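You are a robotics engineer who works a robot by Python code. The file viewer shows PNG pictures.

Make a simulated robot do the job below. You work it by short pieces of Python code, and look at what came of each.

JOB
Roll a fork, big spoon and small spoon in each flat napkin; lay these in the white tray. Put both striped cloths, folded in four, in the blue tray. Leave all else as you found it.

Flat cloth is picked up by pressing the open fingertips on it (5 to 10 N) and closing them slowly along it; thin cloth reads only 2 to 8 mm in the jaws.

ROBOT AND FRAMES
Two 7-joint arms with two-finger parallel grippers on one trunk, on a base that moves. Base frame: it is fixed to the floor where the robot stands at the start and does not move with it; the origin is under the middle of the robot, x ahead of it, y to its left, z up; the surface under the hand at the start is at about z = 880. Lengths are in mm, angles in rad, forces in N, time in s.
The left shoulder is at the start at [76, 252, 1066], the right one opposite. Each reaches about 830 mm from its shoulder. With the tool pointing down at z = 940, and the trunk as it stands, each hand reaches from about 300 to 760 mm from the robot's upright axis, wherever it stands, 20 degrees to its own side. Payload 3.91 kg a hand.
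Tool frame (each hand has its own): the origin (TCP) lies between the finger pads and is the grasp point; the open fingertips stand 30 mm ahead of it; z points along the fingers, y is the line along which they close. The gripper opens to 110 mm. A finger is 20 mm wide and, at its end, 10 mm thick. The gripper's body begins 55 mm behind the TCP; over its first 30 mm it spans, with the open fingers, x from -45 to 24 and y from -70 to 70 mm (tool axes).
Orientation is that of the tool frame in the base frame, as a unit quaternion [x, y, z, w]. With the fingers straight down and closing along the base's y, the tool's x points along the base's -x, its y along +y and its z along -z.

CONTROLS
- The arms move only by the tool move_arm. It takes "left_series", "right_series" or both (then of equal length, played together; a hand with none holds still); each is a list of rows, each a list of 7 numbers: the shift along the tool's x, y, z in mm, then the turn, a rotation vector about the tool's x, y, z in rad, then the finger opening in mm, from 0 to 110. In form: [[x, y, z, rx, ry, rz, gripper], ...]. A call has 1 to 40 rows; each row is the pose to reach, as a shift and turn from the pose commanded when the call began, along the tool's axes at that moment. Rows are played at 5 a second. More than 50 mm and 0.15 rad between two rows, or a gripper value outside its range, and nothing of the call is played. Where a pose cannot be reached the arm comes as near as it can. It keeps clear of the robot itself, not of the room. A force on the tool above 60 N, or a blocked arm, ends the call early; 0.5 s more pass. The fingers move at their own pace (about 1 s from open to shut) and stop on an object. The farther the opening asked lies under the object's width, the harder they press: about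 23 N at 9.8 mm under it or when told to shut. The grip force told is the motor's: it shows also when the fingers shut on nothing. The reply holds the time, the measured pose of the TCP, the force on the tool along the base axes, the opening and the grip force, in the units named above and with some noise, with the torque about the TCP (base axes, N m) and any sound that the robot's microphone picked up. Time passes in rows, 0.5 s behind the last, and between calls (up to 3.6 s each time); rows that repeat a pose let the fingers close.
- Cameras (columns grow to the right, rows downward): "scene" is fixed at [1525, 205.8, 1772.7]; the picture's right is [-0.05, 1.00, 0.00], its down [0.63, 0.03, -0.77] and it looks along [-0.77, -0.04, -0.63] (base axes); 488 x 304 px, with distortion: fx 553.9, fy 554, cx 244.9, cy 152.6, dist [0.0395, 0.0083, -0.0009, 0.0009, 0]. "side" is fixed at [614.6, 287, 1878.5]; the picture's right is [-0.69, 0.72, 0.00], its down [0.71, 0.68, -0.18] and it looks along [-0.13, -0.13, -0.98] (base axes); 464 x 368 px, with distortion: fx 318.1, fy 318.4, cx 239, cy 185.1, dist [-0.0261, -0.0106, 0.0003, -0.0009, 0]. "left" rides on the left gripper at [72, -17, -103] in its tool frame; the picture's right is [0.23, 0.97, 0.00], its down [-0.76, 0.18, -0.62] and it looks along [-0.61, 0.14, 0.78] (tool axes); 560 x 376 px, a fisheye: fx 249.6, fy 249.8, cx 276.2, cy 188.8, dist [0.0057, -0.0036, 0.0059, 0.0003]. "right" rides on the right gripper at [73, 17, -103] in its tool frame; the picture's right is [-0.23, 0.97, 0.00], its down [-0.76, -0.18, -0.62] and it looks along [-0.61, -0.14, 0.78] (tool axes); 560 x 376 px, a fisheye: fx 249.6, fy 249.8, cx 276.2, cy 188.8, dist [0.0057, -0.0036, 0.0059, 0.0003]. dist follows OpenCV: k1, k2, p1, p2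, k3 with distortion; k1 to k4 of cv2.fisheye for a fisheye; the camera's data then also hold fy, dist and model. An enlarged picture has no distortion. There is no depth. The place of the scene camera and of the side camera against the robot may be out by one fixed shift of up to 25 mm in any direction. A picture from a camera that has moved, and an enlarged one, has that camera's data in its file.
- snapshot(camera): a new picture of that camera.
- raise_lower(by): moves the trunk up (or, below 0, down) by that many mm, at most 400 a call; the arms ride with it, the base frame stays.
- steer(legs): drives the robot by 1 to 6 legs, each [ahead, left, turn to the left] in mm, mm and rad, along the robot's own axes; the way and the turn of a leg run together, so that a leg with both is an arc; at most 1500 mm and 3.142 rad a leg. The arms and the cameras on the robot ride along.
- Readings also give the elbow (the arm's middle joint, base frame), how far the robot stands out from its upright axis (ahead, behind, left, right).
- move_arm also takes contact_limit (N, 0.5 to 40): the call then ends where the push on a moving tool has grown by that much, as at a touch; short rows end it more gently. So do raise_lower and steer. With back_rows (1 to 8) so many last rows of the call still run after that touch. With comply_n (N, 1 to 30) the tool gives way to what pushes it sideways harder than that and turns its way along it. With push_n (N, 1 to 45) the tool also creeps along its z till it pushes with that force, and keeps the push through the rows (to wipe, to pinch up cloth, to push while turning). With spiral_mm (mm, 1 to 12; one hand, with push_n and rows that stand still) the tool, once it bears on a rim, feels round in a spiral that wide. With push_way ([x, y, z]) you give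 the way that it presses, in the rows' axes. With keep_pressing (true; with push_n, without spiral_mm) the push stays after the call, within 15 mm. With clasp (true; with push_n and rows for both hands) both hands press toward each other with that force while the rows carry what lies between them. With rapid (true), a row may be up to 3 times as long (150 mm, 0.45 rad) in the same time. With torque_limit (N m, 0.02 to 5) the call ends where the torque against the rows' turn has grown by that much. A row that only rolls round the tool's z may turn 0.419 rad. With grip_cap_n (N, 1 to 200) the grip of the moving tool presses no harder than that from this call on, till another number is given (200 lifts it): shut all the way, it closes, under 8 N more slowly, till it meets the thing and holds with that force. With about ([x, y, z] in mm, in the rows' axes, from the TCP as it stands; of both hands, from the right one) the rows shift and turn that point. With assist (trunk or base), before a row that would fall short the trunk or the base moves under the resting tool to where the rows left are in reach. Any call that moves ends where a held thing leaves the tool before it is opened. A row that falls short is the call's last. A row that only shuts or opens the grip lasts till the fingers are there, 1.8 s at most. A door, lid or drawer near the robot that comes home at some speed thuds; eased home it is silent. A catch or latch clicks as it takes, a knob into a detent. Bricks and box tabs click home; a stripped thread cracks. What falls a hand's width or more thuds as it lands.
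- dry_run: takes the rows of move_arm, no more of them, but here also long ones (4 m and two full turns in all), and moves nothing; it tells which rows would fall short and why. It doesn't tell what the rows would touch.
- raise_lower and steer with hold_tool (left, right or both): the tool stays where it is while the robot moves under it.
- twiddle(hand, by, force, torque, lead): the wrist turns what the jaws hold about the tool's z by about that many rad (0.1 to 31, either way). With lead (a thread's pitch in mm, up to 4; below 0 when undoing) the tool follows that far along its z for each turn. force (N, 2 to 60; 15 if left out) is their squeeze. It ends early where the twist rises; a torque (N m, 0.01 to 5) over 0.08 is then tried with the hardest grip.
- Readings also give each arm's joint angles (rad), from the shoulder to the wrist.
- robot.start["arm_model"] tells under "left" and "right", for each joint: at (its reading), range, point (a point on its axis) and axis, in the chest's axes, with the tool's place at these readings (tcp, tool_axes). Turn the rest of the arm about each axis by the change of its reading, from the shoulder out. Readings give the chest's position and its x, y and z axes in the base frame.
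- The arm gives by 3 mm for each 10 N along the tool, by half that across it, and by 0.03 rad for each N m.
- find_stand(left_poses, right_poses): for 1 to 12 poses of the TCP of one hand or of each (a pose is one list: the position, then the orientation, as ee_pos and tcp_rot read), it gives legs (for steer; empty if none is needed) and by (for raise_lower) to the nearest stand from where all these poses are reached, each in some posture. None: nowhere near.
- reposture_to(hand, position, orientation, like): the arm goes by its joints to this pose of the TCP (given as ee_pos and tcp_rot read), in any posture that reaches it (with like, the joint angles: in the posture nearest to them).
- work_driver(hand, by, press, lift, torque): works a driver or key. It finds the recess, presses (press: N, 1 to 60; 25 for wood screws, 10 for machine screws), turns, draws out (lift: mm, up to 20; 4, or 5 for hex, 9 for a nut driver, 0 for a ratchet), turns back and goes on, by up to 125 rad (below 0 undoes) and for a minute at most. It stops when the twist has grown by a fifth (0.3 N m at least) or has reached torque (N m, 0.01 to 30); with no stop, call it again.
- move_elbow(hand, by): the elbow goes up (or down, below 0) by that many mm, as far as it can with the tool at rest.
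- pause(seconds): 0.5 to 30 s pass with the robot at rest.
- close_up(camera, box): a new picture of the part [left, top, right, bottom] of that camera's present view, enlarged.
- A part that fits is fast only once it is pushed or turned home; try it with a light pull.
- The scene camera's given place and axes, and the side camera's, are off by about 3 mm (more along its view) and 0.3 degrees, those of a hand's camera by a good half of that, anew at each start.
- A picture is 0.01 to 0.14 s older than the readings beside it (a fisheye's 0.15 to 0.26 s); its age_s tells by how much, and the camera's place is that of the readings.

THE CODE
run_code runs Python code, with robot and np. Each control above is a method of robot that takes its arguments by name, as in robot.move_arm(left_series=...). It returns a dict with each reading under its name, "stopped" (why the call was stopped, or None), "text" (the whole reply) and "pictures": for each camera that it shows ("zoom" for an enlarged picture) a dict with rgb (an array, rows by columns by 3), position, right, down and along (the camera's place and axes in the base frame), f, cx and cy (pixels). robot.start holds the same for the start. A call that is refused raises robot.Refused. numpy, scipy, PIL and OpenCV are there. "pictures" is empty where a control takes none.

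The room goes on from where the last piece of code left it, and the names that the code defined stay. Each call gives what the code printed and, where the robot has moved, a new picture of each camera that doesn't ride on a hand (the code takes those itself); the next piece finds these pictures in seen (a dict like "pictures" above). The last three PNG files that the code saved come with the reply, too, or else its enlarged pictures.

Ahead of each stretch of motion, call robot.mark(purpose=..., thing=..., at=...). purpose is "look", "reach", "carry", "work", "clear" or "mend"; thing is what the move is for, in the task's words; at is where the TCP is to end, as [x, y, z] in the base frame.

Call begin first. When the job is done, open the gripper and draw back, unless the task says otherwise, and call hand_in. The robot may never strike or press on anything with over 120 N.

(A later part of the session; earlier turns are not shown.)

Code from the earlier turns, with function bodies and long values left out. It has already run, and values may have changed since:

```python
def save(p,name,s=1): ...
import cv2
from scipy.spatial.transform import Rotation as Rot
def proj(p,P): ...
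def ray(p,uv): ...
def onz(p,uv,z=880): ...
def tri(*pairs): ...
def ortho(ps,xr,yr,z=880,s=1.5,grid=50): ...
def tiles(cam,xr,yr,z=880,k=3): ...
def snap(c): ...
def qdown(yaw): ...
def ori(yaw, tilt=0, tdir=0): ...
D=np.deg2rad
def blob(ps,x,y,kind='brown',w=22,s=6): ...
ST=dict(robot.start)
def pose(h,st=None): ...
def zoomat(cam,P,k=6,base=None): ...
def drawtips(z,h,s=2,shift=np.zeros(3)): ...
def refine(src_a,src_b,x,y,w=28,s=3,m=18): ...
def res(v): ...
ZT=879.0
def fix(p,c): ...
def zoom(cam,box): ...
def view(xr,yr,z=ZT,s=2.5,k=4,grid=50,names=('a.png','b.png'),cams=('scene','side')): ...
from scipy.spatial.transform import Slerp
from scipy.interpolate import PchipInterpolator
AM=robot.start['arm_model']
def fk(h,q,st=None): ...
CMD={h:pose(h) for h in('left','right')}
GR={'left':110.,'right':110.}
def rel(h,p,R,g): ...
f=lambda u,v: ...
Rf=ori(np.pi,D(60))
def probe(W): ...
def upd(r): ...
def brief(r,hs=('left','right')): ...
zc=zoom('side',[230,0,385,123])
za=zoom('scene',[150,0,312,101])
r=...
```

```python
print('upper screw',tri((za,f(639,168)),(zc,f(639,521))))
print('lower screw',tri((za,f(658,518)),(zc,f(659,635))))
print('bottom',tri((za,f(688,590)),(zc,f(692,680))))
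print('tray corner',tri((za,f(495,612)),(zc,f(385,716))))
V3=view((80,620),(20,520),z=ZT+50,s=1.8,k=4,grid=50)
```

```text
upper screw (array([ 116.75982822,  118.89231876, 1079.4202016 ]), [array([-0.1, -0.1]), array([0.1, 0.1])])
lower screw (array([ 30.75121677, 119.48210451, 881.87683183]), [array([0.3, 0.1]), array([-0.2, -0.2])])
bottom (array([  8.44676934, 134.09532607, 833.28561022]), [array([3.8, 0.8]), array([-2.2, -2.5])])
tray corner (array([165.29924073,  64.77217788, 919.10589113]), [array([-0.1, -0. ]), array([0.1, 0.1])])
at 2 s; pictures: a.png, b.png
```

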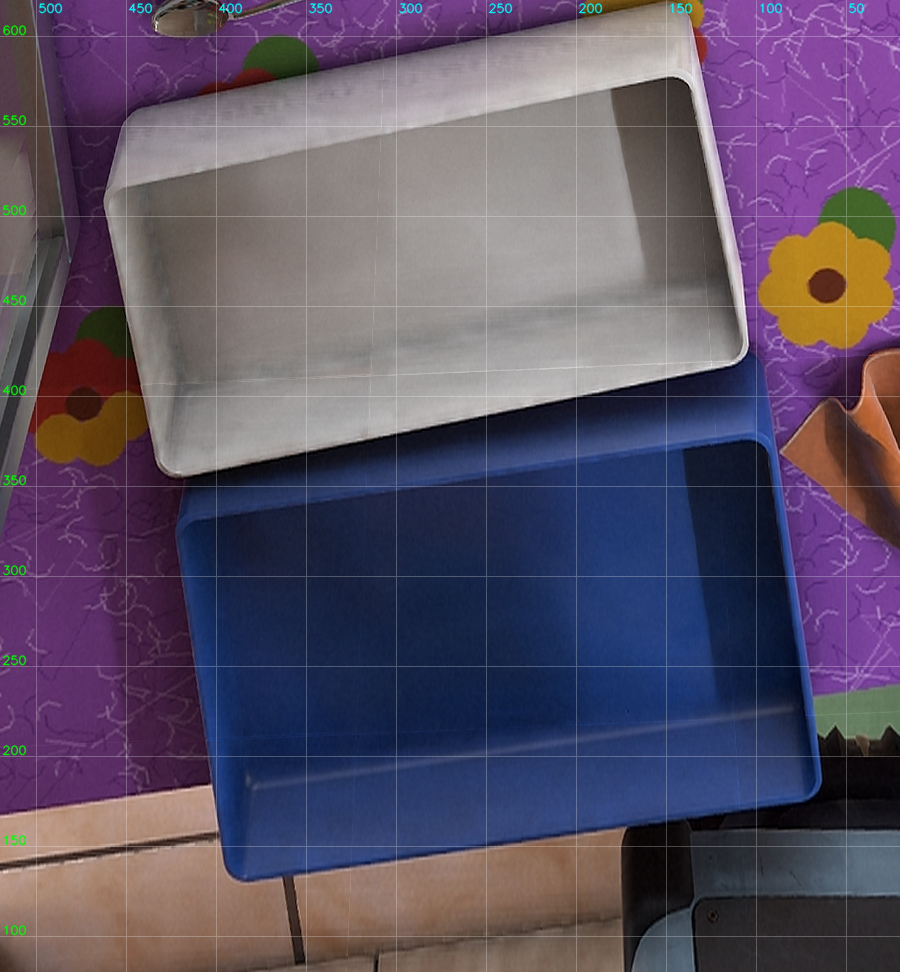

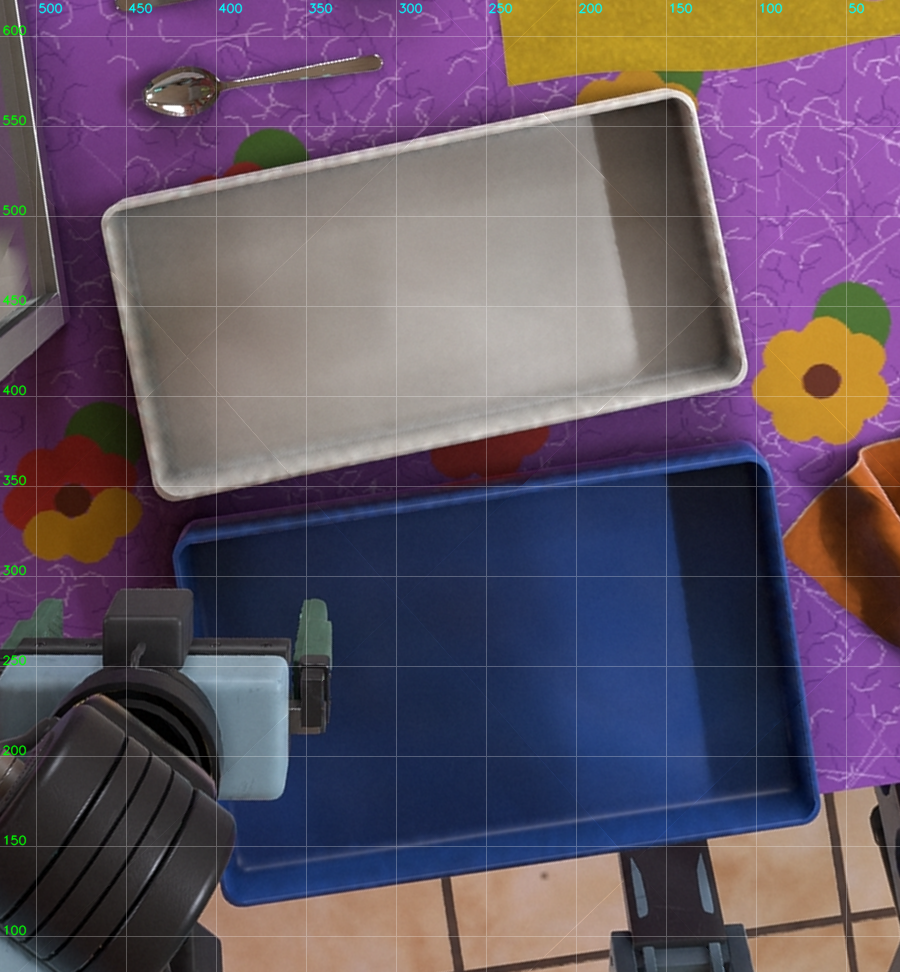

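```python
robot.mark(purpose='reach',thing='cutlery and napkins at the far side of the table',at=[329,398,1118])
r=upd(robot.steer(legs=[[80,0,0]],hold_tool='both')); brief(r); print(r['robot x, y, heading'],r['chest position'],r['chest axes'])
def sync(*hs):
    for h in hs or('left','right'): CMD[h]=pose(h)
sync()
def tip(P,R): return np.asarray(P,float)-R.apply([0,0,30])
def tipof(h): 
    p,R=pose(h); return p+R.apply([0,0,30])
def interp(h,wps,n,T):
    p0,R0=CMD[h]; t=[0]+[w[0] for w in wps]; P=[p0]+[np.asarray(w[1],float) for w in wps]; Rs=[R0]+[w[2] for w in wps]; g=[GR[h]]+[w[3] for w in wps]
    seg=np.r_[0,np.cumsum([(Rs[i].inv()*Rs[i+1]).magnitude()+1e-6 for i in range(len(wps))])]
    tt=np.minimum(np.arange(1,n+1)/n*T,t[-1])
    # pad with still points so that the path eases in and out
    e=0.35*min(t[1]-t[0],t[-1]-t[-2]); tp=np.r_[-e,t,t[-1]+e]
    pc=lambda v:PchipInterpolator(tp,np.concatenate([v[:1],v,v[-1:]]))(tt)
    PP=pc(np.array(P)); ss=np.clip(pc(seg),0,seg[-1]); RR=Slerp(seg,Rot.concatenate(Rs))(ss); gg=np.interp(tt,t,g)
    return [(PP[i],RR[i],float(gg[i])) for i in range(n)]
def plan(left=None,right=None,vmax=46,wmax=0.142):
    W={h:w for h,w in(('left',left),('right',right)) if w}
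    T=max(w[-1][0] for w in W.values()); n=int(np.ceil(T))
    while True:
        S={h:interp(h,w,n,T) for h,w in W.items()}; ok=True
        for h,s in S.items():
            q=[CMD[h]]+s
            for a,b in zip(q,q[1:]):
                if np.linalg.norm(a[0]-b[0])>vmax or (a[1].inv()*b[1]).magnitude()>wmax: ok=False
        if ok: return S
        n+=1
def dry(S):
    n=len(next(iter(S.values()))); idx=sorted(set(np.linspace(0,n-1,min(n,40)).round().astype(int)))
    return robot.dry_run(**{h+'_series':[rel(h,*s[i]) for i in idx] for h,s in S.items()})['text']
def play(S,quiet=False,**kw):
    n=len(next(iter(S.values()))); k=int(np.ceil(n/40)); m=int(np.ceil(n/k))
    for i in range(0,n,m):
        r=upd(robot.move_arm(**{h+'_series':[rel(h,*x) for x in s[i:i+m]] for h,s in S.items()},**kw))
        for h,s in S.items():
            x=s[i:i+m][-1]; GR[h]=x[2]; CMD[h]=(x[0],x[1])
            e=np.linalg.norm(pose(h)[0]-x[0])
            if r['stopped'] or 'push_n' in kw or e>6:
                CMD[h]=pose(h)
                if e>6 and not r['stopped'] and 'push_n' not in kw: print('  !! off by',round(e,1),h,r['text'][:300])
        if r['stopped']: break
    if not quiet: brief(r,list(S))
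    return r
def go(left=None,right=None,check=True,vmax=46,**kw):
    S=plan(left,right,vmax=vmax)
    if check:
        t=dry(S)
        if 'every row is in reach' not in t: raise RuntimeError(t)
    return play(S,**kw)
def simik(h,S,q=None):
    q=np.array(q if q is not None else ST[h+'_joint angles'],float); rg=np.array(AM[h]['range']); out=[]
    for p,R,g in S:
        for it in range(12):
            p1,R1,pts=fk(h,q); e=np.r_[(p-p1)/300,(R*R1.inv()).as_rotvec()]
            if np.linalg.norm(e)<1e-3: break
            J=np.zeros((6,7))
            for j in range(7):
                d=q.copy(); d[j]+=1e-5; p2,R2,_=fk(h,d); J[:,j]=np.r_[(p2-p1)/300,(R2*R1.inv()).as_rotvec()]/1e-5
            q=np.clip(q+J.T@np.linalg.solve(J@J.T+1e-4*np.eye(6),e),rg[:,0],rg[:,1])
        out.append((q.copy(),fk(h,q)[2][3],np.linalg.norm(e)))
    return out
Rs=ori(D(278.2))
S=plan(left=[(7,[500,345,1060],ori(D(230)),70),(15,tip([637.3,360,ZT+35],Rs),Rs,32)])
print(len(S['left']),dry(S))
for q,e,err in simik('left',S['left'])[::2]: print(q.round(2),e.round(0),round(err,3))
```

```text
t 4.6 stopped: None
left [328.8, 397.8, 1118.1] F [0.1, 0.2, 0.3] grip 110.0 0.0 elbow [69.9, 563.0, 1271.0] q [1.2, 1.97, -0.36, 2.43, 2.1, -1.65, 0.65]
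right [500.8, -30.9, 1096.6] F [0.3, 0.1, -0.3] grip 110.0 0.0 elbow [424.9, -328.9, 1313.2] q [2.46, 0.32, -1.76, 1.8, -1.12, 1.45, -1.73]
[77.9, 2.0, 0.002] [116.9, 0.1, 1175.3] [[0.9155, 0.0001, -0.4024], [0.0, 1.0, 0.0001], [0.4024, 0.0, 0.9155]]
18 every row is in reach
[ 1.16  1.95 -0.33  2.42  2.09 -1.65  0.7 ] [  79.  565. 1270.] 0.001
[ 0.82  1.82 -0.02  2.37  2.02 -1.67  0.96] [ 131.  575. 1253.] 0.0
[ 0.32  1.98  0.29  2.27  2.01 -1.45  1.2 ] [ 176.  554. 1306.] 0.001
[ 0.07  2.17  0.38  2.13  2.05 -1.26  1.42] [ 228.  521. 1344.] 0.0
[-0.08  2.28  0.4   2.01  2.08 -1.16  1.58] [ 265.  498. 1352.] 0.0
[-0.22  2.36  0.41  1.88  2.11 -1.08  1.74] [ 301.  479. 1348.] 0.0
[-0.36  2.44  0.42  1.73  2.15 -1.01  1.89] [ 338.  459. 1334.] 0.0
[-0.49  2.5   0.42  1.58  2.21 -0.97  2.  ] [ 367.  442. 1315.] 0.0
[-0.57  2.53  0.43  1.49  2.24 -0.95  2.07] [ 383.  432. 1300.] 0.001
at 5 s; pictures: scene, side
```

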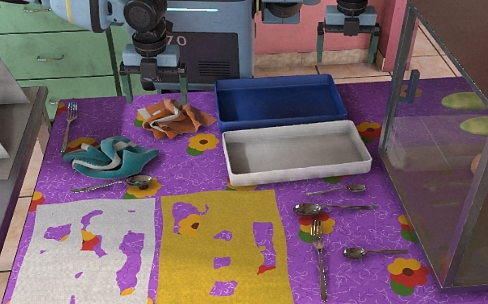

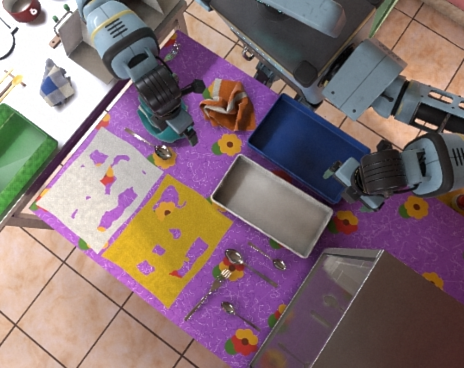

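```python
def jac(h,q,st=None):
    st=st or ST; m=AM[h]; R=np.eye(3); t=np.zeros(3); pts=[]; ax=[]
    for i in range(7):
        a=np.array(m['axis'][i]); a=a/np.linalg.norm(a); p=np.array(m['point'][i]); pts.append(R@p+t); ax.append(R@a)
        Ri=cv2.Rodrigues(a*(q[i]-m['at'][i]))[0]; t=t+R@(p-Ri@p); R=R@Ri
    C=np.array(st['chest axes']).T; c=np.array(st['chest position'])
    p=C@(R@np.array(m['tcp'])+t)+c; Rm=C@R@np.array(m['tool_axes']).T; pts=np.array(pts)@C.T+c; ax=np.array(ax)@C.T
    return p,Rm,pts,ax
def elbow_for(h,W,sw,st=None):
    S=jac(h,AM[h]['at'],st)[2][1]; d=np.linalg.norm(W-S); u=(W-S)/d; a,b=334.2,309.0
    if d>a+b: return None
    x=(d*d+a*a-b*b)/(2*d); rr=np.sqrt(max(a*a-x*x,0))
    up=np.array([0,0,1.])-u*u[2]; up/=np.linalg.norm(up); out=np.cross(up,u)*(1 if h=='left' else -1)
    return S+u*x+rr*(np.cos(sw)*up+np.sin(sw)*out)   # sw: 0 up, 90 deg outward, 180 down
def ik_all(h,p,R,sw,n=14,st=None,seed=0):
    W=p-R.apply([0,0,190]); E=elbow_for(h,W,sw,st)
    if E is None: return []
    rs=np.random.RandomState(seed); rg=np.array(AM[h]['range']); sols=[]; Rm0=R.as_matrix()
    for k in range(n):
        q=rs.uniform(rg[:,0],rg[:,1])
        for it in range(60):
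            p1,Rm,pts,ax=jac(h,q,st); e=np.r_[(p-p1)/300,cv2.Rodrigues(Rm0@Rm.T)[0].ravel(),(E-pts[3])/600]
            J=np.vstack([np.cross(ax,p1-pts).T/300,ax.T,np.cross(ax,pts[3]-pts).T/600*(np.arange(7)<3)])
            dq=np.linalg.solve(J.T@J+1e-4*np.eye(7),J.T@e); dq*=min(1,0.7/np.abs(dq).max()); q=q+dq
            if np.abs(dq).max()<1e-4: break
        q=(q+np.pi)%(2*np.pi)-np.pi
        if np.linalg.norm(e)<0.01 and q[3]>0 and not any(np.abs(q-s).max()<0.05 for s in sols): sols.append(q)
    return [(q,np.minimum(q-rg[:,0],rg[:,1]-q).min()) for q in sols]
tests=[('left',[637,360,ZT],ori(D(278))),('left',[780,329,ZT],ori(D(180),D(15))),('left',[686,111,ZT],ori(D(278))),('left',[820,235,ZT],ori(D(8),D(40),D(8))),('left',[625,-70,ZT],ori(D(278))),
 ('right',[610,20,ZT],ori(D(278))),('right',[610,20,ZT],ori(D(98))),('right',[835,35,ZT],ori(D(15),D(45),D(15))),('right',[350,-315,ZT],ori(D(188)))]
for h,P,R in tests:
    print(h,P,R.apply([1,0,0]).round(2))
    for sw in(30,80):
        for q,mg in ik_all(h,tip(P,R),R,D(sw),n=24):
            if q[1]<1.57 and q[1]>-0.8 and mg>-0.4: print('   sw',sw,q.round(2),round(mg,2))
```

```text
left [637, 360, 879.0] [ 0.14 -0.99  0.  ]
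   sw 30 [ 2.53  0.51 -2.84  1.46 -0.75  0.81 -1.15] -0.27
   sw 30 [ 2.53  0.51 -2.84  1.46  2.39 -0.81  1.99] -0.27
   sw 80 [ 2.    0.9  -1.8   1.46 -1.54  1.35 -0.87] 0.65
   sw 80 [ 2.    0.9  -1.8   1.46  1.61 -1.35  2.27] 0.65
left [780, 329, 879.0] [-0.97  0.   -0.26]
   sw 30 [ 2.27  0.35 -2.7   0.94 -0.67  0.77 -2.96] -0.13
   sw 30 [ 2.27  0.35 -2.7   0.94  2.47 -0.77  0.18] -0.13
   sw 80 [ 1.94  0.57 -1.76  0.94 -1.58  1.13 -2.75] 0.26
   sw 80 [ 1.94  0.57 -1.76  0.94  1.56 -1.13  0.4 ] 0.81
left [686, 111, 879.0] [ 0.14 -0.99  0.  ]
   sw 30 [ 2.33  0.03 -2.59  1.13 -0.65  0.95 -0.83] -0.03
   sw 30 [ 2.33  0.03 -2.59  1.13  2.49 -0.96  2.31] -0.03
   sw 80 [ 1.97  0.28 -1.78  1.13 -1.49  1.37 -0.59] 0.63
   sw 80 [ 1.97  0.28 -1.78  1.13  1.65 -1.37  2.55] 0.45
left [820, 235, 879.0] [0.76 0.11 0.64]
   sw 30 [ 2.28  0.22 -2.67  1.22 -1.78  0.44  1.51] -0.11
   sw 30 [ 2.28  0.22 -2.67  1.22  1.36 -0.44 -1.63] -0.11
   sw 80 [ 1.89  0.51 -1.79  1.22 -2.23  0.91  1.18] 0.64
   sw 80 [ 1.89  0.51 -1.79  1.22  0.92 -0.91 -1.97] 0.78
left [625, -70, 879.0] [ 0.14 -0.99  0.  ]
   sw 30 [ 2.3  -0.32 -2.49  1.   -0.63  1.01 -0.55] 0.07
   sw 30 [ 2.3  -0.32 -2.49  1.    2.52 -1.01  2.59] 0.07
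   sw 80 [ 1.96 -0.11 -1.78  1.   -1.48  1.38 -0.33] 0.29
   sw 80 [ 1.96 -0.11 -1.78  1.    1.66 -1.38  2.82] 0.19
right [610, 20, 879.0] [ 0.14 -0.99  0.  ]
   sw 30 [ 2.39 -0.19 -2.49  1.27 -0.69  0.89  2.36] 0.07
   sw 30 [ 2.39 -0.19 -2.49  1.27  2.45 -0.89 -0.78] 0.07
   sw 80 [ 1.98  0.08 -1.78  1.27 -1.51  1.37  2.62] 0.38
   sw 80 [ 1.98  0.08 -1.78  1.27  1.63 -1.37 -0.52] 0.48
right [610, 20, 879.0] [-0.14  0.99  0.  ]
   sw 30 [ 2.39 -0.19 -2.49  1.27 -0.69  0.89 -0.79] 0.07
   sw 30 [ 2.39 -0.19 -2.49  1.27  2.45 -0.89  2.36] 0.07
   sw 80 [ 1.98  0.08 -1.78  1.27 -1.51  1.37 -0.52] 0.48
   sw 80 [ 1.98  0.08 -1.78  1.27  1.63 -1.37  2.62] 0.38
right [835, 35, 879.0] [0.68 0.18 0.71]
   sw 30 [ 2.09 -0.24 -2.6   0.76 -1.41  0.38  1.05] -0.04
   sw 30 [ 2.09 -0.24 -2.6   0.76  1.73 -0.38 -2.09] -0.04
   sw 80 [ 1.84 -0.06 -1.82  0.76 -2.12  0.7   0.92] 0.34
   sw 80 [ 1.84 -0.06 -1.82  0.76  1.02 -0.7  -2.22] 0.34
right [350, -315, 879.0] [-0.99 -0.14  0.  ]
   sw 80 [ 2.32  1.43 -2.25  2.59 -1.84  1.36 -2.11] -0.07
   sw 80 [ 2.32  1.43 -2.25  2.59  1.3  -1.36  1.03] -0.07
at 5 s; pictures: none, as the robot has not moved
```

```python
za=zoom('scene',[330,0,488,200]); zb=zoom('side',[260,210,420,340])
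save(za,'a.png',2.5); save(zb,'b.png',2.5)
print(za['rgb'].shape,zb['rgb'].shape)
```

```text
(308, 488, 3) (374, 464, 3)
at 5 s; pictures: a.png, b.png
```

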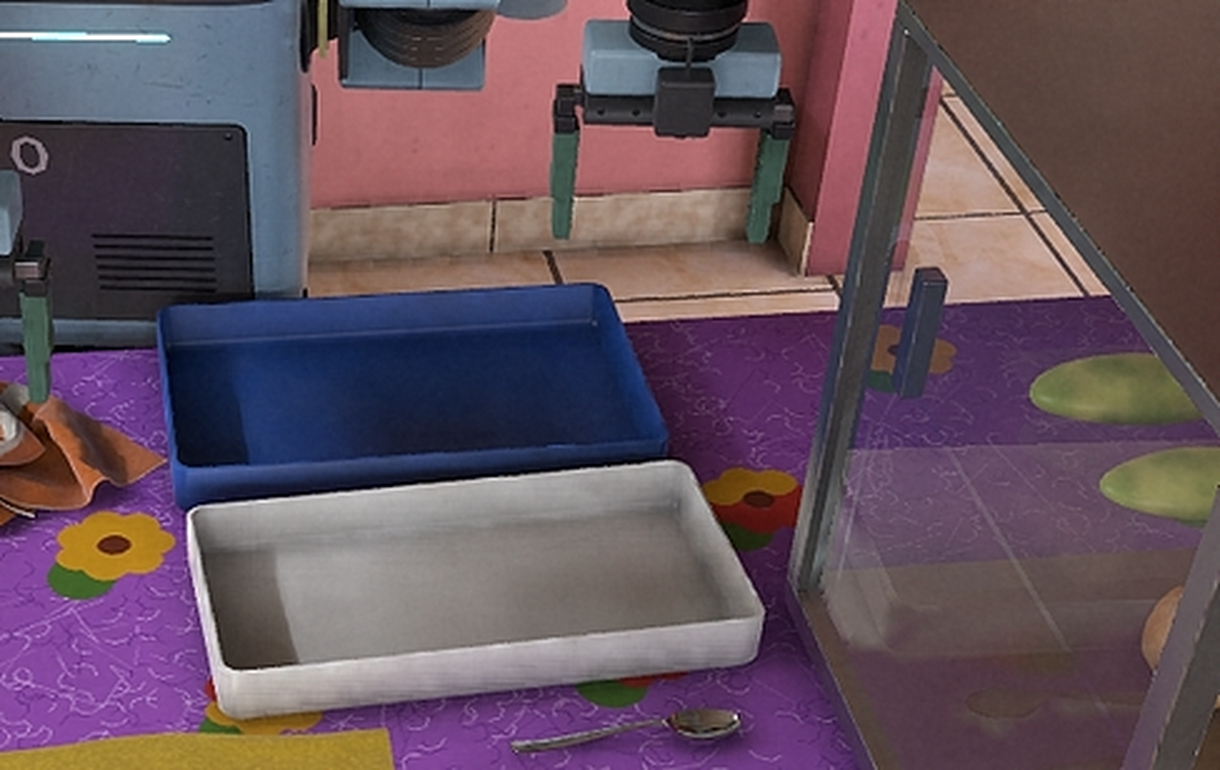

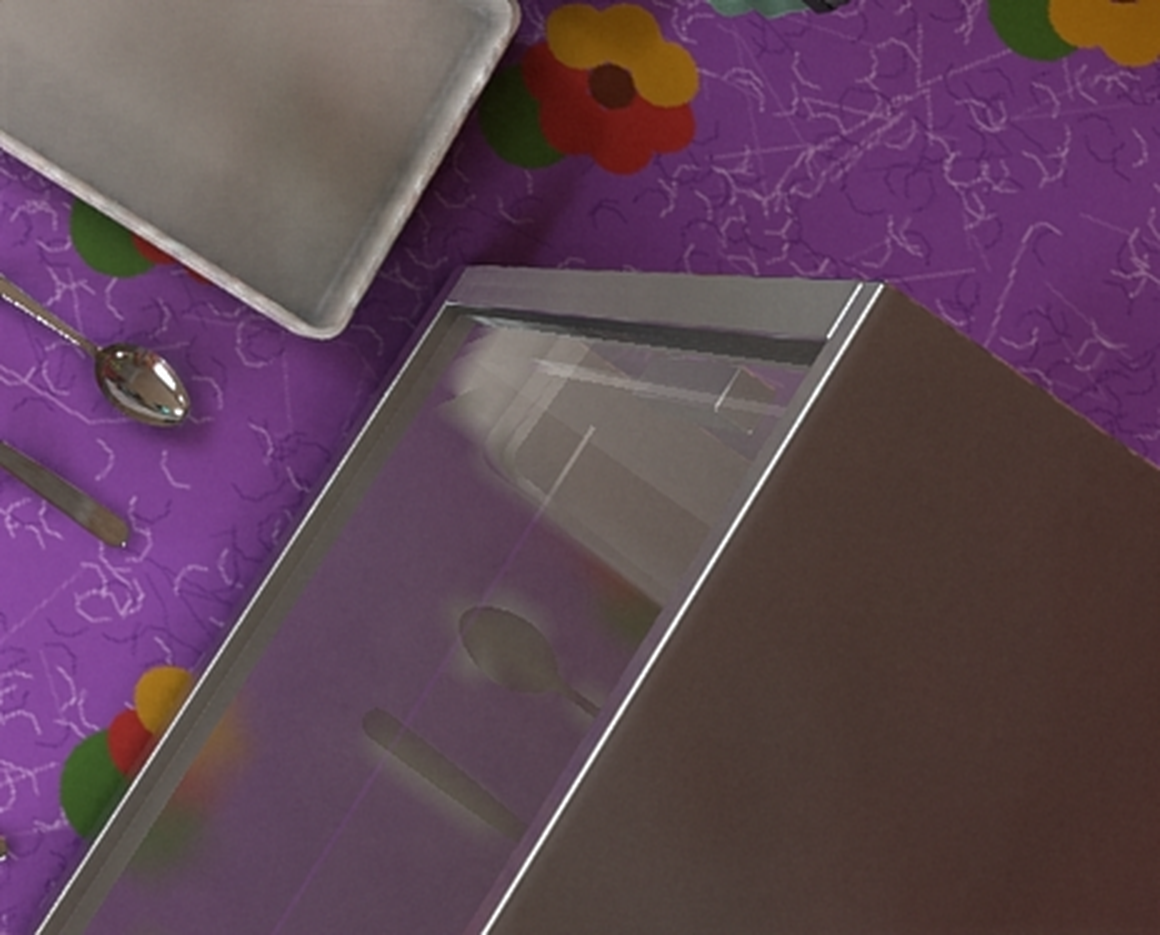

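```python
print(tri((za,f(787,603)),(zb,f(466,267))), tri((za,f(898,3)),(zb,f(880,284))))
CA=np.array([428,495.]); ca,sa=np.cos(D(8)),np.sin(D(8))
def dcase(P):
    d=P[...,:2]-CA; u=d[...,0]*ca+d[...,1]*sa; v=-d[...,0]*sa+d[...,1]*ca
    return np.linalg.norm(np.stack([np.maximum(0,np.maximum(-u,u-420)),np.maximum(0,-v),np.maximum(0,P[...,2]-1278)],-1),axis=-1)
def clear(q,h='left'):
    p,Rm,pts,ax=jac(h,q); s=np.linspace(0,1,12)[:,None]
    arm=np.vstack([pts[1]+(pts[3]-pts[1])*s,pts[3]+(pts[5]-pts[3])*s,pts[5]+(p-Rm[:,2]*90-pts[5])*s])
    hand=p+np.array([[x,y,z] for x in(-45,24) for y in(-82,82) for z in(-85,-55)]+[[0,65,30],[0,-65,30],[108,0,-103]])@Rm.T
    return min(dcase(arm).min()-58,dcase(hand).min())
def ori2(yaw,fw=0,side=0,az=D(8)):
    # fw: fingers lean toward azimuth az; side: fingers lean toward az+90
    a=np.array([np.sin(az),-np.cos(az),0]); b=np.array([np.cos(az),np.sin(az),0])
    return Rot.from_rotvec(a*fw)*Rot.from_rotvec(b*side)*qdown(yaw)
Rs=ori2(D(278.2),0,D(20)); print(Rs.apply([0,0,1]),Rs.apply([1,0,0]))
q0=np.array(ST['left_joint angles'])
for P,R in(([620,345,ZT+100],Rs),([520,300,ZT+130],ori2(D(250),0,D(12)))):
  for sw in(50,60,70):
    for q,mg in ik_all('left',tip(P,R),R,D(sw),n=24):
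        if q[1]<1.57 and q[5]<0 and mg>-0.1:
            path=[q0+(q-q0)*s for s in np.linspace(0,1,21)]
            print(P,sw,q.round(2),round(mg,2),'E',jac('left',q)[2][3].round(0),'clear',np.round([clear(x) for x in path[::2]]))
            print('     tcp',[jac('left',x)[0].round(0).tolist() for x in path[::4]])
```

```text
(array([430.58262246, 495.3677278 , 871.86661399]), [array([ 0.1, -0. ]), array([-0.1, -0.1])]) (array([ 434.81617689,  491.34734586, 1287.14150305]), [array([ 0.2, -0.1]), array([-0.2, -0.2])])
[-0.0476      0.33869163 -0.93969262] [ 0.13423582 -0.93005612 -0.34201806]
[620, 345, 979.0] 50 [ 2.57  0.58 -2.45  1.57  1.87 -1.37  2.44] 0.12 E [ 389.  418. 1308.] clear [ 56.  41.  10.  -5. -12. -14. -13. -15.  -9.   3.  34.]
     tcp [[329.0, 398.0, 1118.0], [389.0, 381.0, 1074.0], [452.0, 334.0, 1030.0], [505.0, 287.0, 992.0], [557.0, 280.0, 971.0], [621.0, 335.0, 1007.0]]
[620, 345, 979.0] 60 [ 2.47  0.66 -2.26  1.57  1.74 -1.49  2.47] 0.31 E [ 389.  439. 1279.] clear [ 56.  43.  11.  -7. -14. -19. -19. -17. -15.  -7.  11.]
     tcp [[329.0, 398.0, 1118.0], [388.0, 391.0, 1078.0], [451.0, 358.0, 1036.0], [508.0, 317.0, 999.0], [561.0, 302.0, 981.0], [621.0, 335.0, 1007.0]]
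[620, 345, 979.0] 70 [ 2.34  0.73 -2.05  1.57  1.62 -1.62  2.48] 0.39 E [ 390.  454. 1247.] clear [ 56.  43.  12.  -8. -19. -22. -23. -22. -19. -13.  -2.]
     tcp [[329.0, 398.0, 1118.0], [387.0, 401.0, 1082.0], [450.0, 379.0, 1042.0], [509.0, 345.0, 1007.0], [564.0, 323.0, 989.0], [621.0, 335.0, 1007.0]]
[520, 300, 1009.0] 50 [ 2.86  0.68 -2.54  2.01  1.98 -1.25  2.13] 0.02 E [ 327.  447. 1360.] clear [56. 47. 37. 30. 26. 24. 19. 16. 17. 28. 61.]
     tcp [[329.0, 398.0, 1118.0], [373.0, 362.0, 1079.0], [417.0, 301.0, 1054.0], [449.0, 247.0, 1035.0], [479.0, 237.0, 1020.0], [521.0, 294.0, 1038.0]]
[520, 300, 1009.0] 60 [ 2.74  0.79 -2.36  2.01  1.88 -1.39  2.19] 0.21 E [ 332.  473. 1324.] clear [56. 48. 37. 28. 24. 22. 19. 15. 13. 17. 33.]
     tcp [[329.0, 398.0, 1118.0], [370.0, 373.0, 1082.0], [415.0, 325.0, 1056.0], [451.0, 277.0, 1038.0], [483.0, 259.0, 1026.0], [521.0, 294.0, 1038.0]]
[520, 300, 1009.0] 70 [ 2.58  0.87 -2.13  2.01  1.79 -1.53  2.22] 0.39 E [ 337.  491. 1284.] clear [56. 50. 38. 28. 22. 19. 17. 13. 11. 11. 15.]
     tcp [[329.0, 398.0, 1118.0], [368.0, 383.0, 1085.0], [411.0, 347.0, 1058.0], [451.0, 306.0, 1040.0], [485.0, 282.0, 1031.0], [521.0, 294.0, 1038.0]]
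at 5 s; pictures: none, as the robot has not moved
```

```python
def ik_near(h,p,R,sw,q,st=None):
    W=p-R.apply([0,0,190]); E=elbow_for(h,W,sw,st); q=np.array(q,float); Rm0=R.as_matrix(); rg=np.array(AM[h]['range'])
    if E is None: return None,-9
    for it in range(60):
        p1,Rm,pts,ax=jac(h,q,st); e=np.r_[(p-p1)/300,cv2.Rodrigues(Rm0@Rm.T)[0].ravel(),(E-pts[3])/600]
        J=np.vstack([np.cross(ax,p1-pts).T/300,ax.T,np.cross(ax,pts[3]-pts).T/600*(np.arange(7)<3)])
        dq=np.linalg.solve(J.T@J+1e-4*np.eye(7),J.T@e); dq*=min(1,0.3/np.abs(dq).max()); q=q+dq
        if np.abs(dq).max()<1e-4: break
    return q,(np.minimum(q-rg[:,0],rg[:,1]-q).min() if np.linalg.norm(e)<0.01 else -9)
out=[]
for x in(400,450,500):
  for y in(200,260):
    for z in(1080,1160):
      for side in(0,20):
        for sw in(55,70):
            R=ori2(D(240),0,D(side)); q,mg=ik_near('left',np.array([x,y,z],float),R,D(sw),[2.74,0.79,-2.36,2.01,1.88,-1.39,2.19])
            if mg<0.08: continue
            path=[q0+(q-q0)*s for s in np.linspace(0,1,15)]
            tc=np.array([jac('left',a)[0] for a in path])
            out.append((round(min(clear(a) for a in path[2:])),x,y,z,side,sw,round(mg,2),tc[:,1].min().round(),tc[:,2].min().round(),tc[:,0].min().round(),q.round(2).tolist()))
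for o in sorted(out,reverse=True)[:14]: print(o)
```

```text
(51, 400, 260, 1160, 20, 70, np.float64(0.1), np.float64(257.0), np.float64(1100.0), np.float64(329.0), [2.87, 0.85, -1.94, 2.26, 2.15, -1.83, 2.32])
(50, 400, 200, 1080, 0, 70, np.float64(0.11), np.float64(198.0), np.float64(1080.0), np.float64(329.0), [2.75, 0.88, -2.01, 2.4, 2.03, -1.36, 2.41])
(44, 450, 260, 1080, 0, 70, np.float64(0.1), np.float64(248.0), np.float64(1074.0), np.float64(329.0), [2.87, 0.97, -2.24, 2.25, 2.0, -1.38, 2.12])
(43, 400, 260, 1080, 20, 70, np.float64(0.13), np.float64(252.0), np.float64(1069.0), np.float64(329.0), [2.7, 0.86, -2.01, 2.38, 1.96, -1.7, 2.42])
(36, 450, 200, 1160, 0, 70, np.float64(0.13), np.float64(200.0), np.float64(1105.0), np.float64(329.0), [2.84, 0.81, -1.96, 2.11, 2.19, -1.52, 2.22])
(33, 450, 200, 1080, 0, 70, np.float64(0.28), np.float64(199.0), np.float64(1079.0), np.float64(329.0), [2.69, 0.83, -2.02, 2.23, 2.0, -1.38, 2.3])
(32, 450, 260, 1160, 20, 70, np.float64(0.17), np.float64(258.0), np.float64(1097.0), np.float64(329.0), [2.79, 0.8, -1.95, 2.1, 2.06, -1.84, 2.22])
(27, 450, 260, 1080, 20, 70, np.float64(0.29), np.float64(255.0), np.float64(1065.0), np.float64(329.0), [2.64, 0.82, -2.01, 2.21, 1.9, -1.71, 2.31])
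(26, 400, 200, 1160, 20, 70, np.float64(0.17), np.float64(200.0), np.float64(1102.0), np.float64(329.0), [2.7, 0.68, -1.74, 2.2, 2.19, -1.84, 2.5])
(25, 400, 200, 1080, 20, 55, np.float64(0.14), np.float64(185.0), np.float64(1077.0), np.float64(329.0), [2.83, 0.58, -2.12, 2.32, 2.1, -1.48, 2.47])
(23, 500, 260, 1080, 0, 70, np.float64(0.22), np.float64(251.0), np.float64(1070.0), np.float64(329.0), [2.75, 0.91, -2.17, 2.07, 1.98, -1.4, 2.03])
(21, 500, 200, 1080, 0, 55, np.float64(0.11), np.float64(181.0), np.float64(1073.0), np.float64(329.0), [2.86, 0.66, -2.32, 2.06, 2.13, -1.2, 2.08])
(18, 500, 260, 1080, 20, 55, np.float64(0.15), np.float64(231.0), np.float64(1058.0), np.float64(329.0), [2.81, 0.64, -2.31, 2.03, 1.98, -1.51, 2.12])
(18, 500, 200, 1160, 0, 70, np.float64(0.21), np.float64(200.0), np.float64(1103.0), np.float64(329.0), [2.76, 0.75, -1.96, 1.94, 2.14, -1.54, 2.12])
at 5 s; pictures: none, as the robot has not moved
```

```python
R=ori2(D(240),0,D(20)); P=np.array([405,255,1075.])
q,mg=ik_near('left',P,R,D(66),[2.7,0.86,-2.01,2.38,1.96,-1.7,2.42]); print(q.round(2),mg,min(clear(q0+(q-q0)*s) for s in np.linspace(0,1,15)))
robot.mark(purpose='reach',thing='big spoon',at=[637,350,910])
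r=upd(robot.reposture_to(hand='left',position=P.tolist(),orientation=R.as_quat().tolist(),like=q.tolist())); brief(r); sync('left')
print(clear(np.array(ST['left_joint angles'])))
S=plan(left=[(5,[560,320,1010],ori2(D(265),0,D(20)),60),(10,tip([637.3,360,ZT+35],Rs),Rs,32)])
print(len(S['left']),dry(S))
for q,e,err in simik('left',S['left']): print(q.round(2),e.round(0),round(err,3),round(clear(q)))
```

```text
[ 2.75  0.81 -2.09  2.37  1.97 -1.63  2.41] 0.14615912729947445 40.53315435805304
t 8.5 stopped: None
left [405.1, 255.4, 1075.4] F [-0.4, 0.2, -0.2] grip 110.0 0.1 elbow [326.0, 480.0, 1320.0] q [2.71, 0.83, -2.04, 2.36, 1.96, -1.66, 2.42]
right [499.6, -30.8, 1096.9] F [0.4, -0.2, -0.3] grip 110.0 0.1 elbow [424.9, -328.9, 1313.2] q [2.46, 0.32, -1.76, 1.8, -1.12, 1.45, -1.73]
50.90042970908921
11 every row is in reach
[ 2.7   0.84 -2.06  2.33  1.93 -1.66  2.42] [ 327.  481. 1316.] 0.0 47
[ 2.67  0.84 -2.1   2.26  1.86 -1.66  2.41] [ 331.  483. 1308.] 0.0 39
[ 2.62  0.84 -2.14  2.14  1.79 -1.64  2.41] [ 338.  482. 1298.] 0.0 28
[ 2.57  0.82 -2.17  2.01  1.74 -1.6   2.41] [ 348.  478. 1289.] 0.0 17
[ 2.52  0.79 -2.19  1.89  1.7  -1.57  2.41] [ 359.  472. 1280.] 0.0 9
[ 2.48  0.77 -2.2   1.8   1.68 -1.54  2.42] [ 368.  466. 1273.] 0.0 5
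[ 2.43  0.74 -2.21  1.71  1.67 -1.51  2.43] [ 378.  459. 1264.] 0.0 3
[ 2.38  0.71 -2.22  1.63  1.65 -1.48  2.43] [ 387.  452. 1255.] 0.0 1
[ 2.34  0.69 -2.22  1.54  1.65 -1.45  2.44] [ 396.  445. 1245.] 0.0 2
[ 2.31  0.67 -2.22  1.49  1.64 -1.43  2.44] [ 402.  439. 1238.] 0.0 4
[ 2.29  0.66 -2.22  1.46  1.64 -1.42  2.44] [ 404.  437. 1235.] 0.0 5
at 8 s; pictures: scene, side
```

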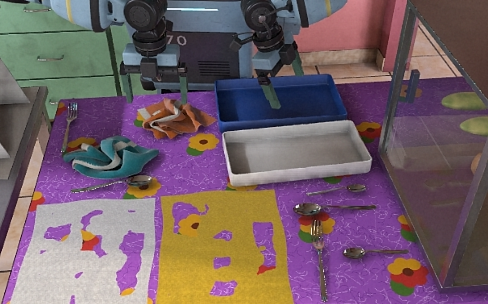

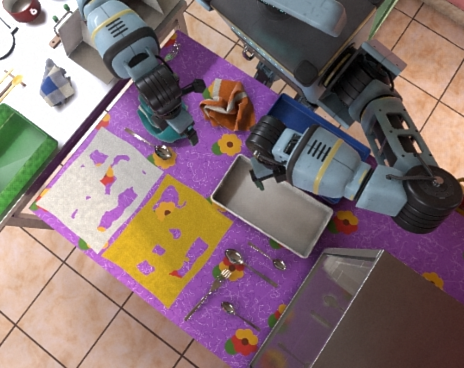

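```python
def clear(q,h='left'):
    p,Rm,pts,ax=jac(h,q); s=np.linspace(0,1,12)[:,None]
    arm=np.vstack([pts[1]+(pts[3]-pts[1])*s,pts[3]+(pts[5]-pts[3])*s,pts[5]+(p-Rm[:,2]*90-pts[5])*s])
    hand=p+np.array([[x,y,z] for x in(-45,24) for y in(-82,82) for z in(-85,-55)]+[[0,65,30],[0,-65,30],[108,0,-103]])@Rm.T
    return min(dcase(arm).min()-55,dcase(pts[3])-72,dcase(hand).min())
def dcase(P):
    d=P[...,:2]-np.array([430,492.]); u=d[...,0]*ca+d[...,1]*sa; v=-d[...,0]*sa+d[...,1]*ca
    return np.linalg.norm(np.stack([np.maximum(0,np.maximum(-u,u-420)),np.maximum(0,-v),np.maximum(0,P[...,2]-1288)],-1),axis=-1)
Rm_=ori2(D(262),0,D(20))
S=plan(left=[(3,[470,215,1050],ori2(D(250),0,D(20)),85),(7,[590,235,1000],Rm_,60)])
print(len(S['left']),dry(S))
sim=simik('left',S['left'])
for q,e,err in sim: print(q.round(2),e.round(0),round(err,3),round(clear(q)))
for sw in(55,50,45,40):
    q,mg=ik_near('left',np.array([590,235,1000.]),Rm_,D(sw),sim[-1][0]); q2,mg2=ik_near('left',tip([637.3,360,ZT],Rs),Rs,D(sw),q)
    print(sw,q.round(2),jac('left',q)[2][3].round(0),'| at spoon',q2.round(2),jac('left',q2)[2][3].round(0),round(clear(q2)))
```

```text
7 every row is in reach
[ 2.69  0.78 -2.05  2.32  1.95 -1.64  2.45] [ 337.  468. 1322.] 0.0 30
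[ 2.64  0.69 -2.05  2.23  1.93 -1.61  2.51] [ 359.  444. 1323.] 0.0 20
[ 2.59  0.63 -2.07  2.12  1.9  -1.58  2.54] [ 375.  427. 1319.] 0.0 18
[ 2.55  0.6  -2.1   2.01  1.86 -1.57  2.52] [ 386.  420. 1309.] 0.0 15
[ 2.49  0.57 -2.13  1.87  1.81 -1.55  2.49] [ 399.  410. 1296.] 0.0 16
[ 2.44  0.54 -2.15  1.74  1.79 -1.53  2.46] [ 409.  401. 1285.] 0.0 22
[ 2.42  0.52 -2.15  1.68  1.78 -1.52  2.44] [ 414.  396. 1279.] 0.0 25
55 [ 2.49  0.48 -2.26  1.68  1.85 -1.44  2.42] [ 412.  385. 1298.] | at spoon [ 2.28  0.61 -2.33  1.44  1.68 -1.3   2.45] [ 413.  425. 1231.] -2
50 [ 2.54  0.44 -2.34  1.68  1.91 -1.38  2.4 ] [ 409.  373. 1313.] | at spoon [ 2.32  0.57 -2.42  1.44  1.74 -1.24  2.44] [ 416.  415. 1244.] 7
45 [ 2.59  0.39 -2.42  1.68  1.97 -1.32  2.38] [ 407.  361. 1327.] | at spoon [ 2.37  0.53 -2.51  1.44  1.81 -1.19  2.43] [ 419.  404. 1255.] 17
40 [ 2.63  0.34 -2.5   1.68  2.03 -1.25  2.35] [ 404.  347. 1340.] | at spoon [ 2.4   0.48 -2.6   1.44  1.88 -1.13  2.41] [ 421.  392. 1266.] 29
at 8 s; pictures: scene, side
```

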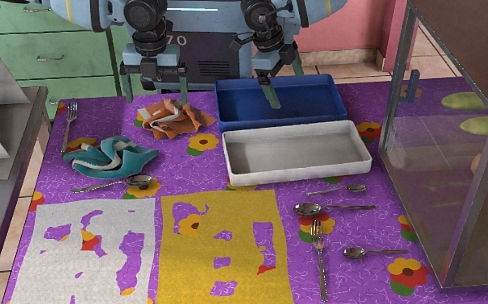

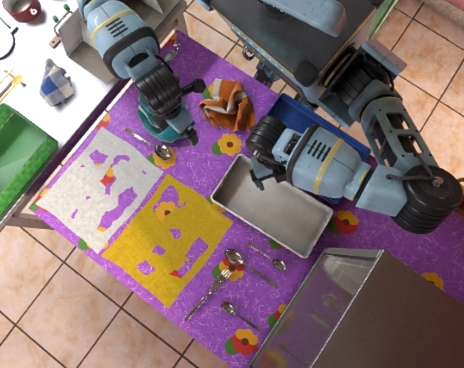

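```python
import copy
def stand(dx,dy,dth=0):
    st=dict(ST); b=np.array(ST['robot x, y, heading']); Rz=Rot.from_rotvec([0,0,dth]); c=np.array(ST['chest position']); o=np.r_[b[:2],0]
    st['chest position']=o+[dx,dy,0]+Rz.apply(c-o); st['chest axes']=Rz.apply(np.array(ST['chest axes'])); return st
keep=ST
for dy in(0,-50,-70):
    ST=stand(0,dy); row=[]
    for nm,P,R in(('big',[637.3,360,ZT],ori2(D(278),0,D(25))),('small2',[760,435,ZT],ori2(D(278),D(12),D(22))),('fork',[780,329,ZT],ori2(D(182),D(22),0,az=D(2))),('small1',[572,392,ZT],ori2(D(278),D(15),D(10))),('place',[686,111,ZT],ori2(D(278),0,D(25)))):
        for sw in(60,48):
            q,mg=ik_near('left',tip(P,R),R,D(sw),[2.32,0.57,-2.42,1.44,1.74,-1.24,2.44 if nm!='fork' else 0.5])
            row.append((nm,sw,None if q is None else (round(clear(q)),round(q[3],2),round(mg,2))))
    print(dy,row); ST=keep
for P in([600,-560,1000],[500,-700,1000],[300,-850,1000]):
    print(P,robot.find_stand(right_poses=[P+list(ori(np.pi).as_quat())])['text'].replace('\n',' '))
print(robot.find_stand(left_poses=[[560,-200,920]+list(ori(np.pi).as_quat())],right_poses=[[600,-420,920]+list(ori(np.pi).as_quat())])['text'])
save(zoom('side',[140,0,260,95]),'a.png',2.5)
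```

```text
0 [('big', 60, (-1, np.float64(1.42), np.float64(0.35))), ('big', 48, (21, np.float64(1.42), np.float64(0.12))), ('small2', 60, (30, np.float64(0.84), np.float64(0.42))), ('small2', 48, (42, np.float64(0.84), np.float64(0.2))), ('fork', 60, (4, np.float64(1.12), np.float64(0.38))), ('fork', 48, (21, np.float64(1.12), np.float64(0.15))), ('small1', 60, (-4, np.float64(1.96), np.float64(0.06))), ('small1', 48, (5, np.float64(1.96), np.float64(-0.17))), ('place', 60, (222, np.float64(0.75), np.float64(0.32))), ('place', 48, (233, np.float64(0.75), np.float64(0.27)))]
-50 [('big', 60, (28, np.float64(1.4), np.float64(0.33))), ('big', 48, (47, np.float64(1.4), np.float64(0.09))), ('small2', 60, (68, np.float64(0.73), np.float64(0.43))), ('small2', 48, (78, np.float64(0.73), np.float64(0.2))), ('fork', 60, (38, np.float64(1.06), np.float64(0.38))), ('fork', 48, (52, np.float64(1.06), np.float64(0.14))), ('small1', 60, (22, np.float64(1.9), np.float64(-0.02))), ('small1', 48, (29, np.float64(1.9), np.float64(-0.26))), ('place', 60, (224, np.float64(0.92), np.float64(0.45))), ('place', 48, (238, np.float64(0.92), np.float64(0.26)))]
-70 [('big', 60, (40, np.float64(1.39), np.float64(0.32))), ('big', 48, (59, np.float64(1.39), np.float64(0.08))), ('small2', 60, (86, np.float64(0.67), np.float64(0.44))), ('small2', 48, (92, np.float64(0.67), np.float64(0.21))), ('fork', 60, (53, np.float64(1.02), np.float64(0.38))), ('fork', 48, (66, np.float64(1.02), np.float64(0.14))), ('small1', 60, (31, np.float64(1.87), np.float64(-0.05))), ('small1', 48, (39, np.float64(1.87), np.float64(-0.29))), ('place', 60, (227, np.float64(0.97), np.float64(0.45))), ('place', 48, (242, np.float64(0.97), np.float64(0.25)))]
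[600, -560, 1000] legs: [[0.0, 0.0, 0.262]] by: 0.0
[500, -700, 1000] legs: [[-150.0, -225.0, 0.0], [0.0, 0.0, 0.262]] by: 0.0
[300, -850, 1000] legs: [[-150.0, -225.0, 0.0]] by: 0.0
legs: [[-75.0, -75.0, 0.0], [0.0, 0.0, -0.262]]
by: -100.0
at 8 s; pictures: scene, side, a.png
```

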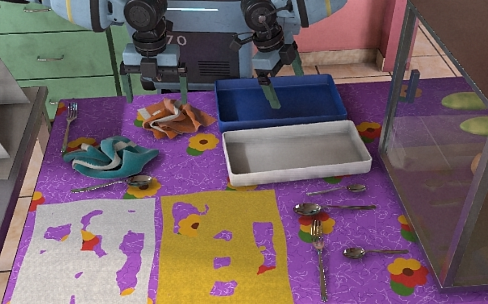

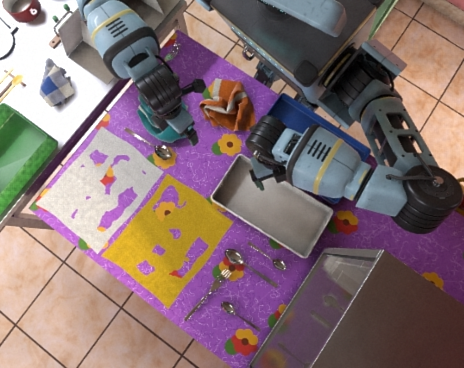

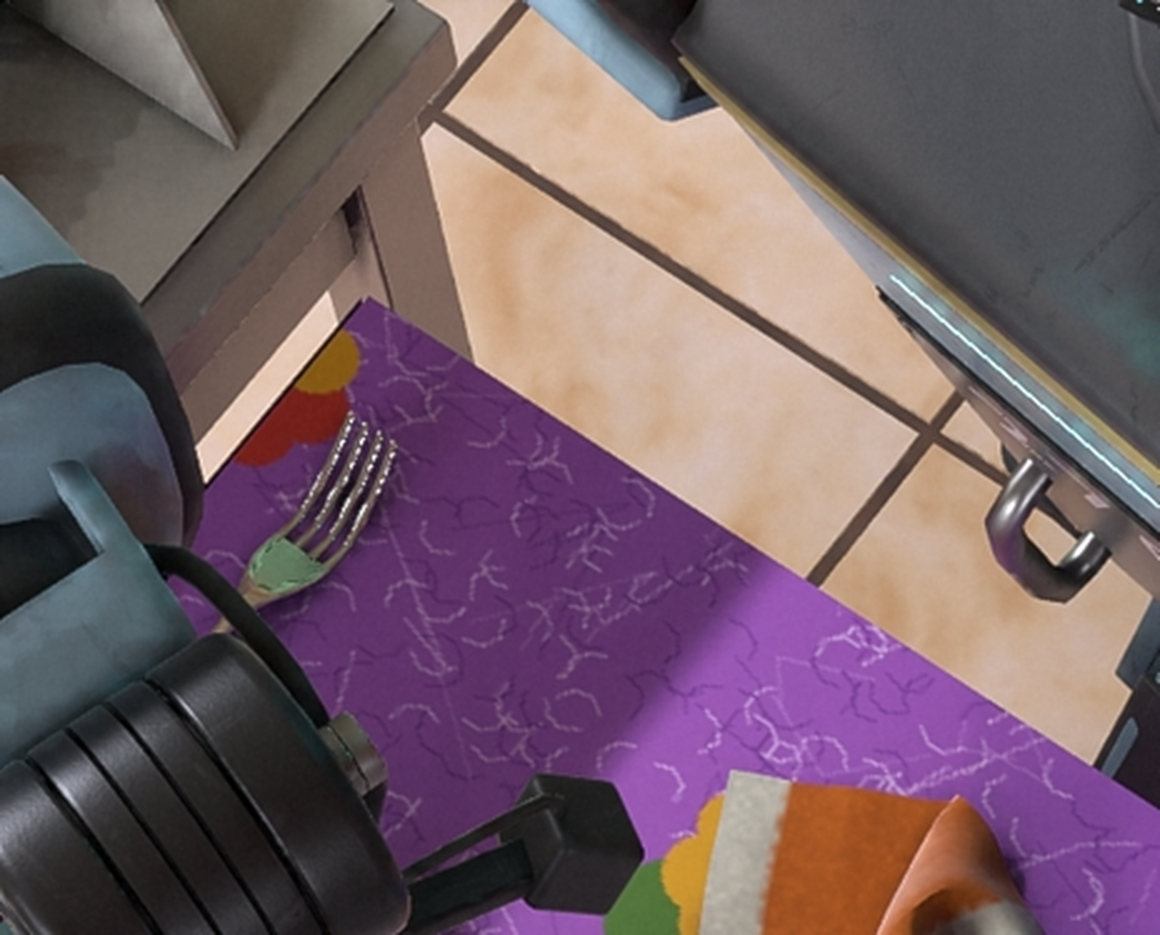

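```python
for x,yc in((780,-75),(780,-110),(760,-130),(740,-160)):
    r=robot.find_stand(right_poses=[[x,yc-100,910]+list(ori(np.pi,D(30)).as_quat())],left_poses=[[x,yc+100,910]+list(ori(np.pi,D(30)).as_quat())])
    print(x,yc,r['text'].replace('\n',' '))
print(ST['stands out'])
```

```text
780 -75 legs: [] by: -200.0
780 -110 legs: [] by: -200.0
760 -130 legs: [] by: -200.0
740 -160 legs: [] by: -200.0
[470.0, 280.0, 550.0, 390.0]
at 8 s; pictures: scene, side
```

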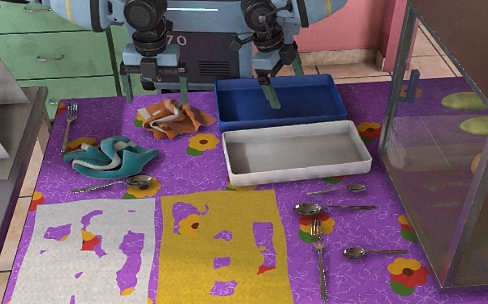

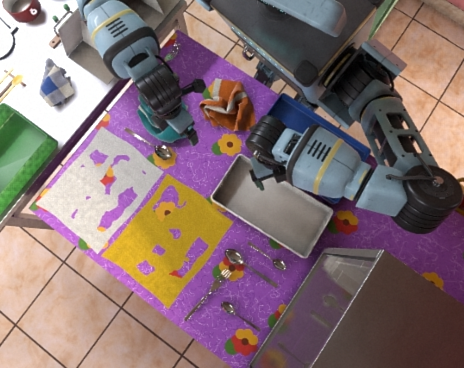

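```python
for x,yc in((760,-110),(740,-150),(720,-170),(690,-200),(660,-230)):
    r=robot.find_stand(right_poses=[[x,yc-100,1100]+list(ori(np.pi,D(30)).as_quat()),[x-80,yc-350,1100]+list(ori(np.pi,D(30)).as_quat())],left_poses=[[x,yc+100,1100]+list(ori(np.pi,D(30)).as_quat())])
    print(x,yc,r['text'].replace('\n',' '))
```

```text
760 -110 legs: [] by: 0.0
740 -150 legs: [] by: 0.0
720 -170 legs: None by: None
690 -200 legs: None by: None
660 -230 legs: [[-75.0, -75.0, 0.0], [0.0, 0.0, -0.262]] by: 0.0
at 8 s; pictures: scene, side
```

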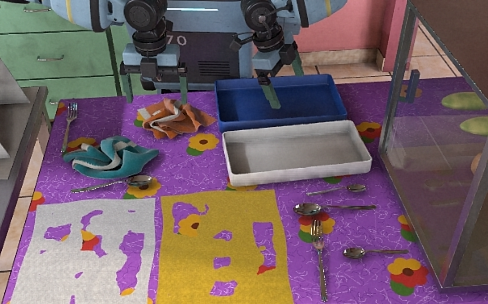

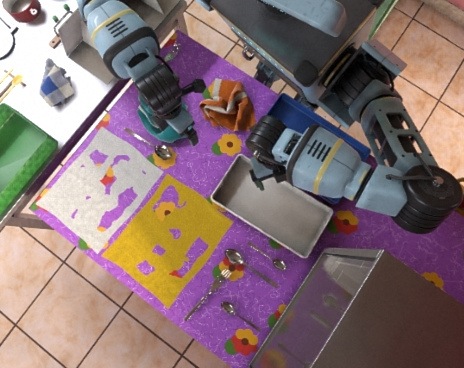

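```python
robot.mark(purpose='reach',thing='big spoon',at=[637,348,908])
r=upd(robot.steer(legs=[[0,-40,0]])); brief(r); print(r['robot x, y, heading'],r['chest position']); sync()
Rs=ori2(D(278.2),0,D(24)); Rm_=ori2(D(268),0,D(24))
S=plan(left=[(6,[590,275,1000],Rm_,55)])
sim=simik('left',S['left']); print([round(clear(q)) for q,e,err in sim],sim[-1][1].round())
assert not r['stopped'] and min(clear(q) for q,e,err in sim)>22
r=play(S); print(clear(np.array(ST['left_joint angles'])))
for sw in(55,50,46):
    q,mg=ik_near('left',*pose('left'),D(sw),ST['left_joint angles']); print(sw,q.round(2),jac('left',q)[2][3].round())
```

```text
t 9.9 stopped: None
left [404.7, 215.9, 1075.4] F [-0.8, 0.6, -0.1] grip 110.0 0.0 elbow [325.1, 440.9, 1319.2] q [2.71, 0.83, -2.04, 2.36, 1.96, -1.66, 2.42]
right [499.5, -69.9, 1097.1] F [0.2, 0.1, 0.2] grip 110.0 0.1 elbow [425.9, -368.0, 1312.7] q [2.46, 0.32, -1.76, 1.8, -1.12, 1.45, -1.73]
[78.1, -39.0, 0.003] [115.7, -39.7, 1175.5]
[47, 40, 32, 26, 25, 27, 29] [ 389.  400. 1274.]
t 11.8 stopped: None
left [590.3, 275.7, 1000.1] F [-0.5, 0.0, 0.0] grip 55.3 0.1 elbow [389.0, 401.0, 1272.1] q [2.44, 0.67, -2.2, 1.7, 1.67, -1.57, 2.43]
28.01502864040117
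55 [ 2.53  0.61 -2.34  1.7   1.76 -1.47  2.42] [ 388.  386. 1297.]
50 [ 2.58  0.56 -2.43  1.7   1.81 -1.4   2.4 ] [ 388.  374. 1312.]
46 [ 2.61  0.52 -2.5   1.7   1.86 -1.35  2.39] [ 387.  364. 1324.]
at 12 s; pictures: scene, side
```

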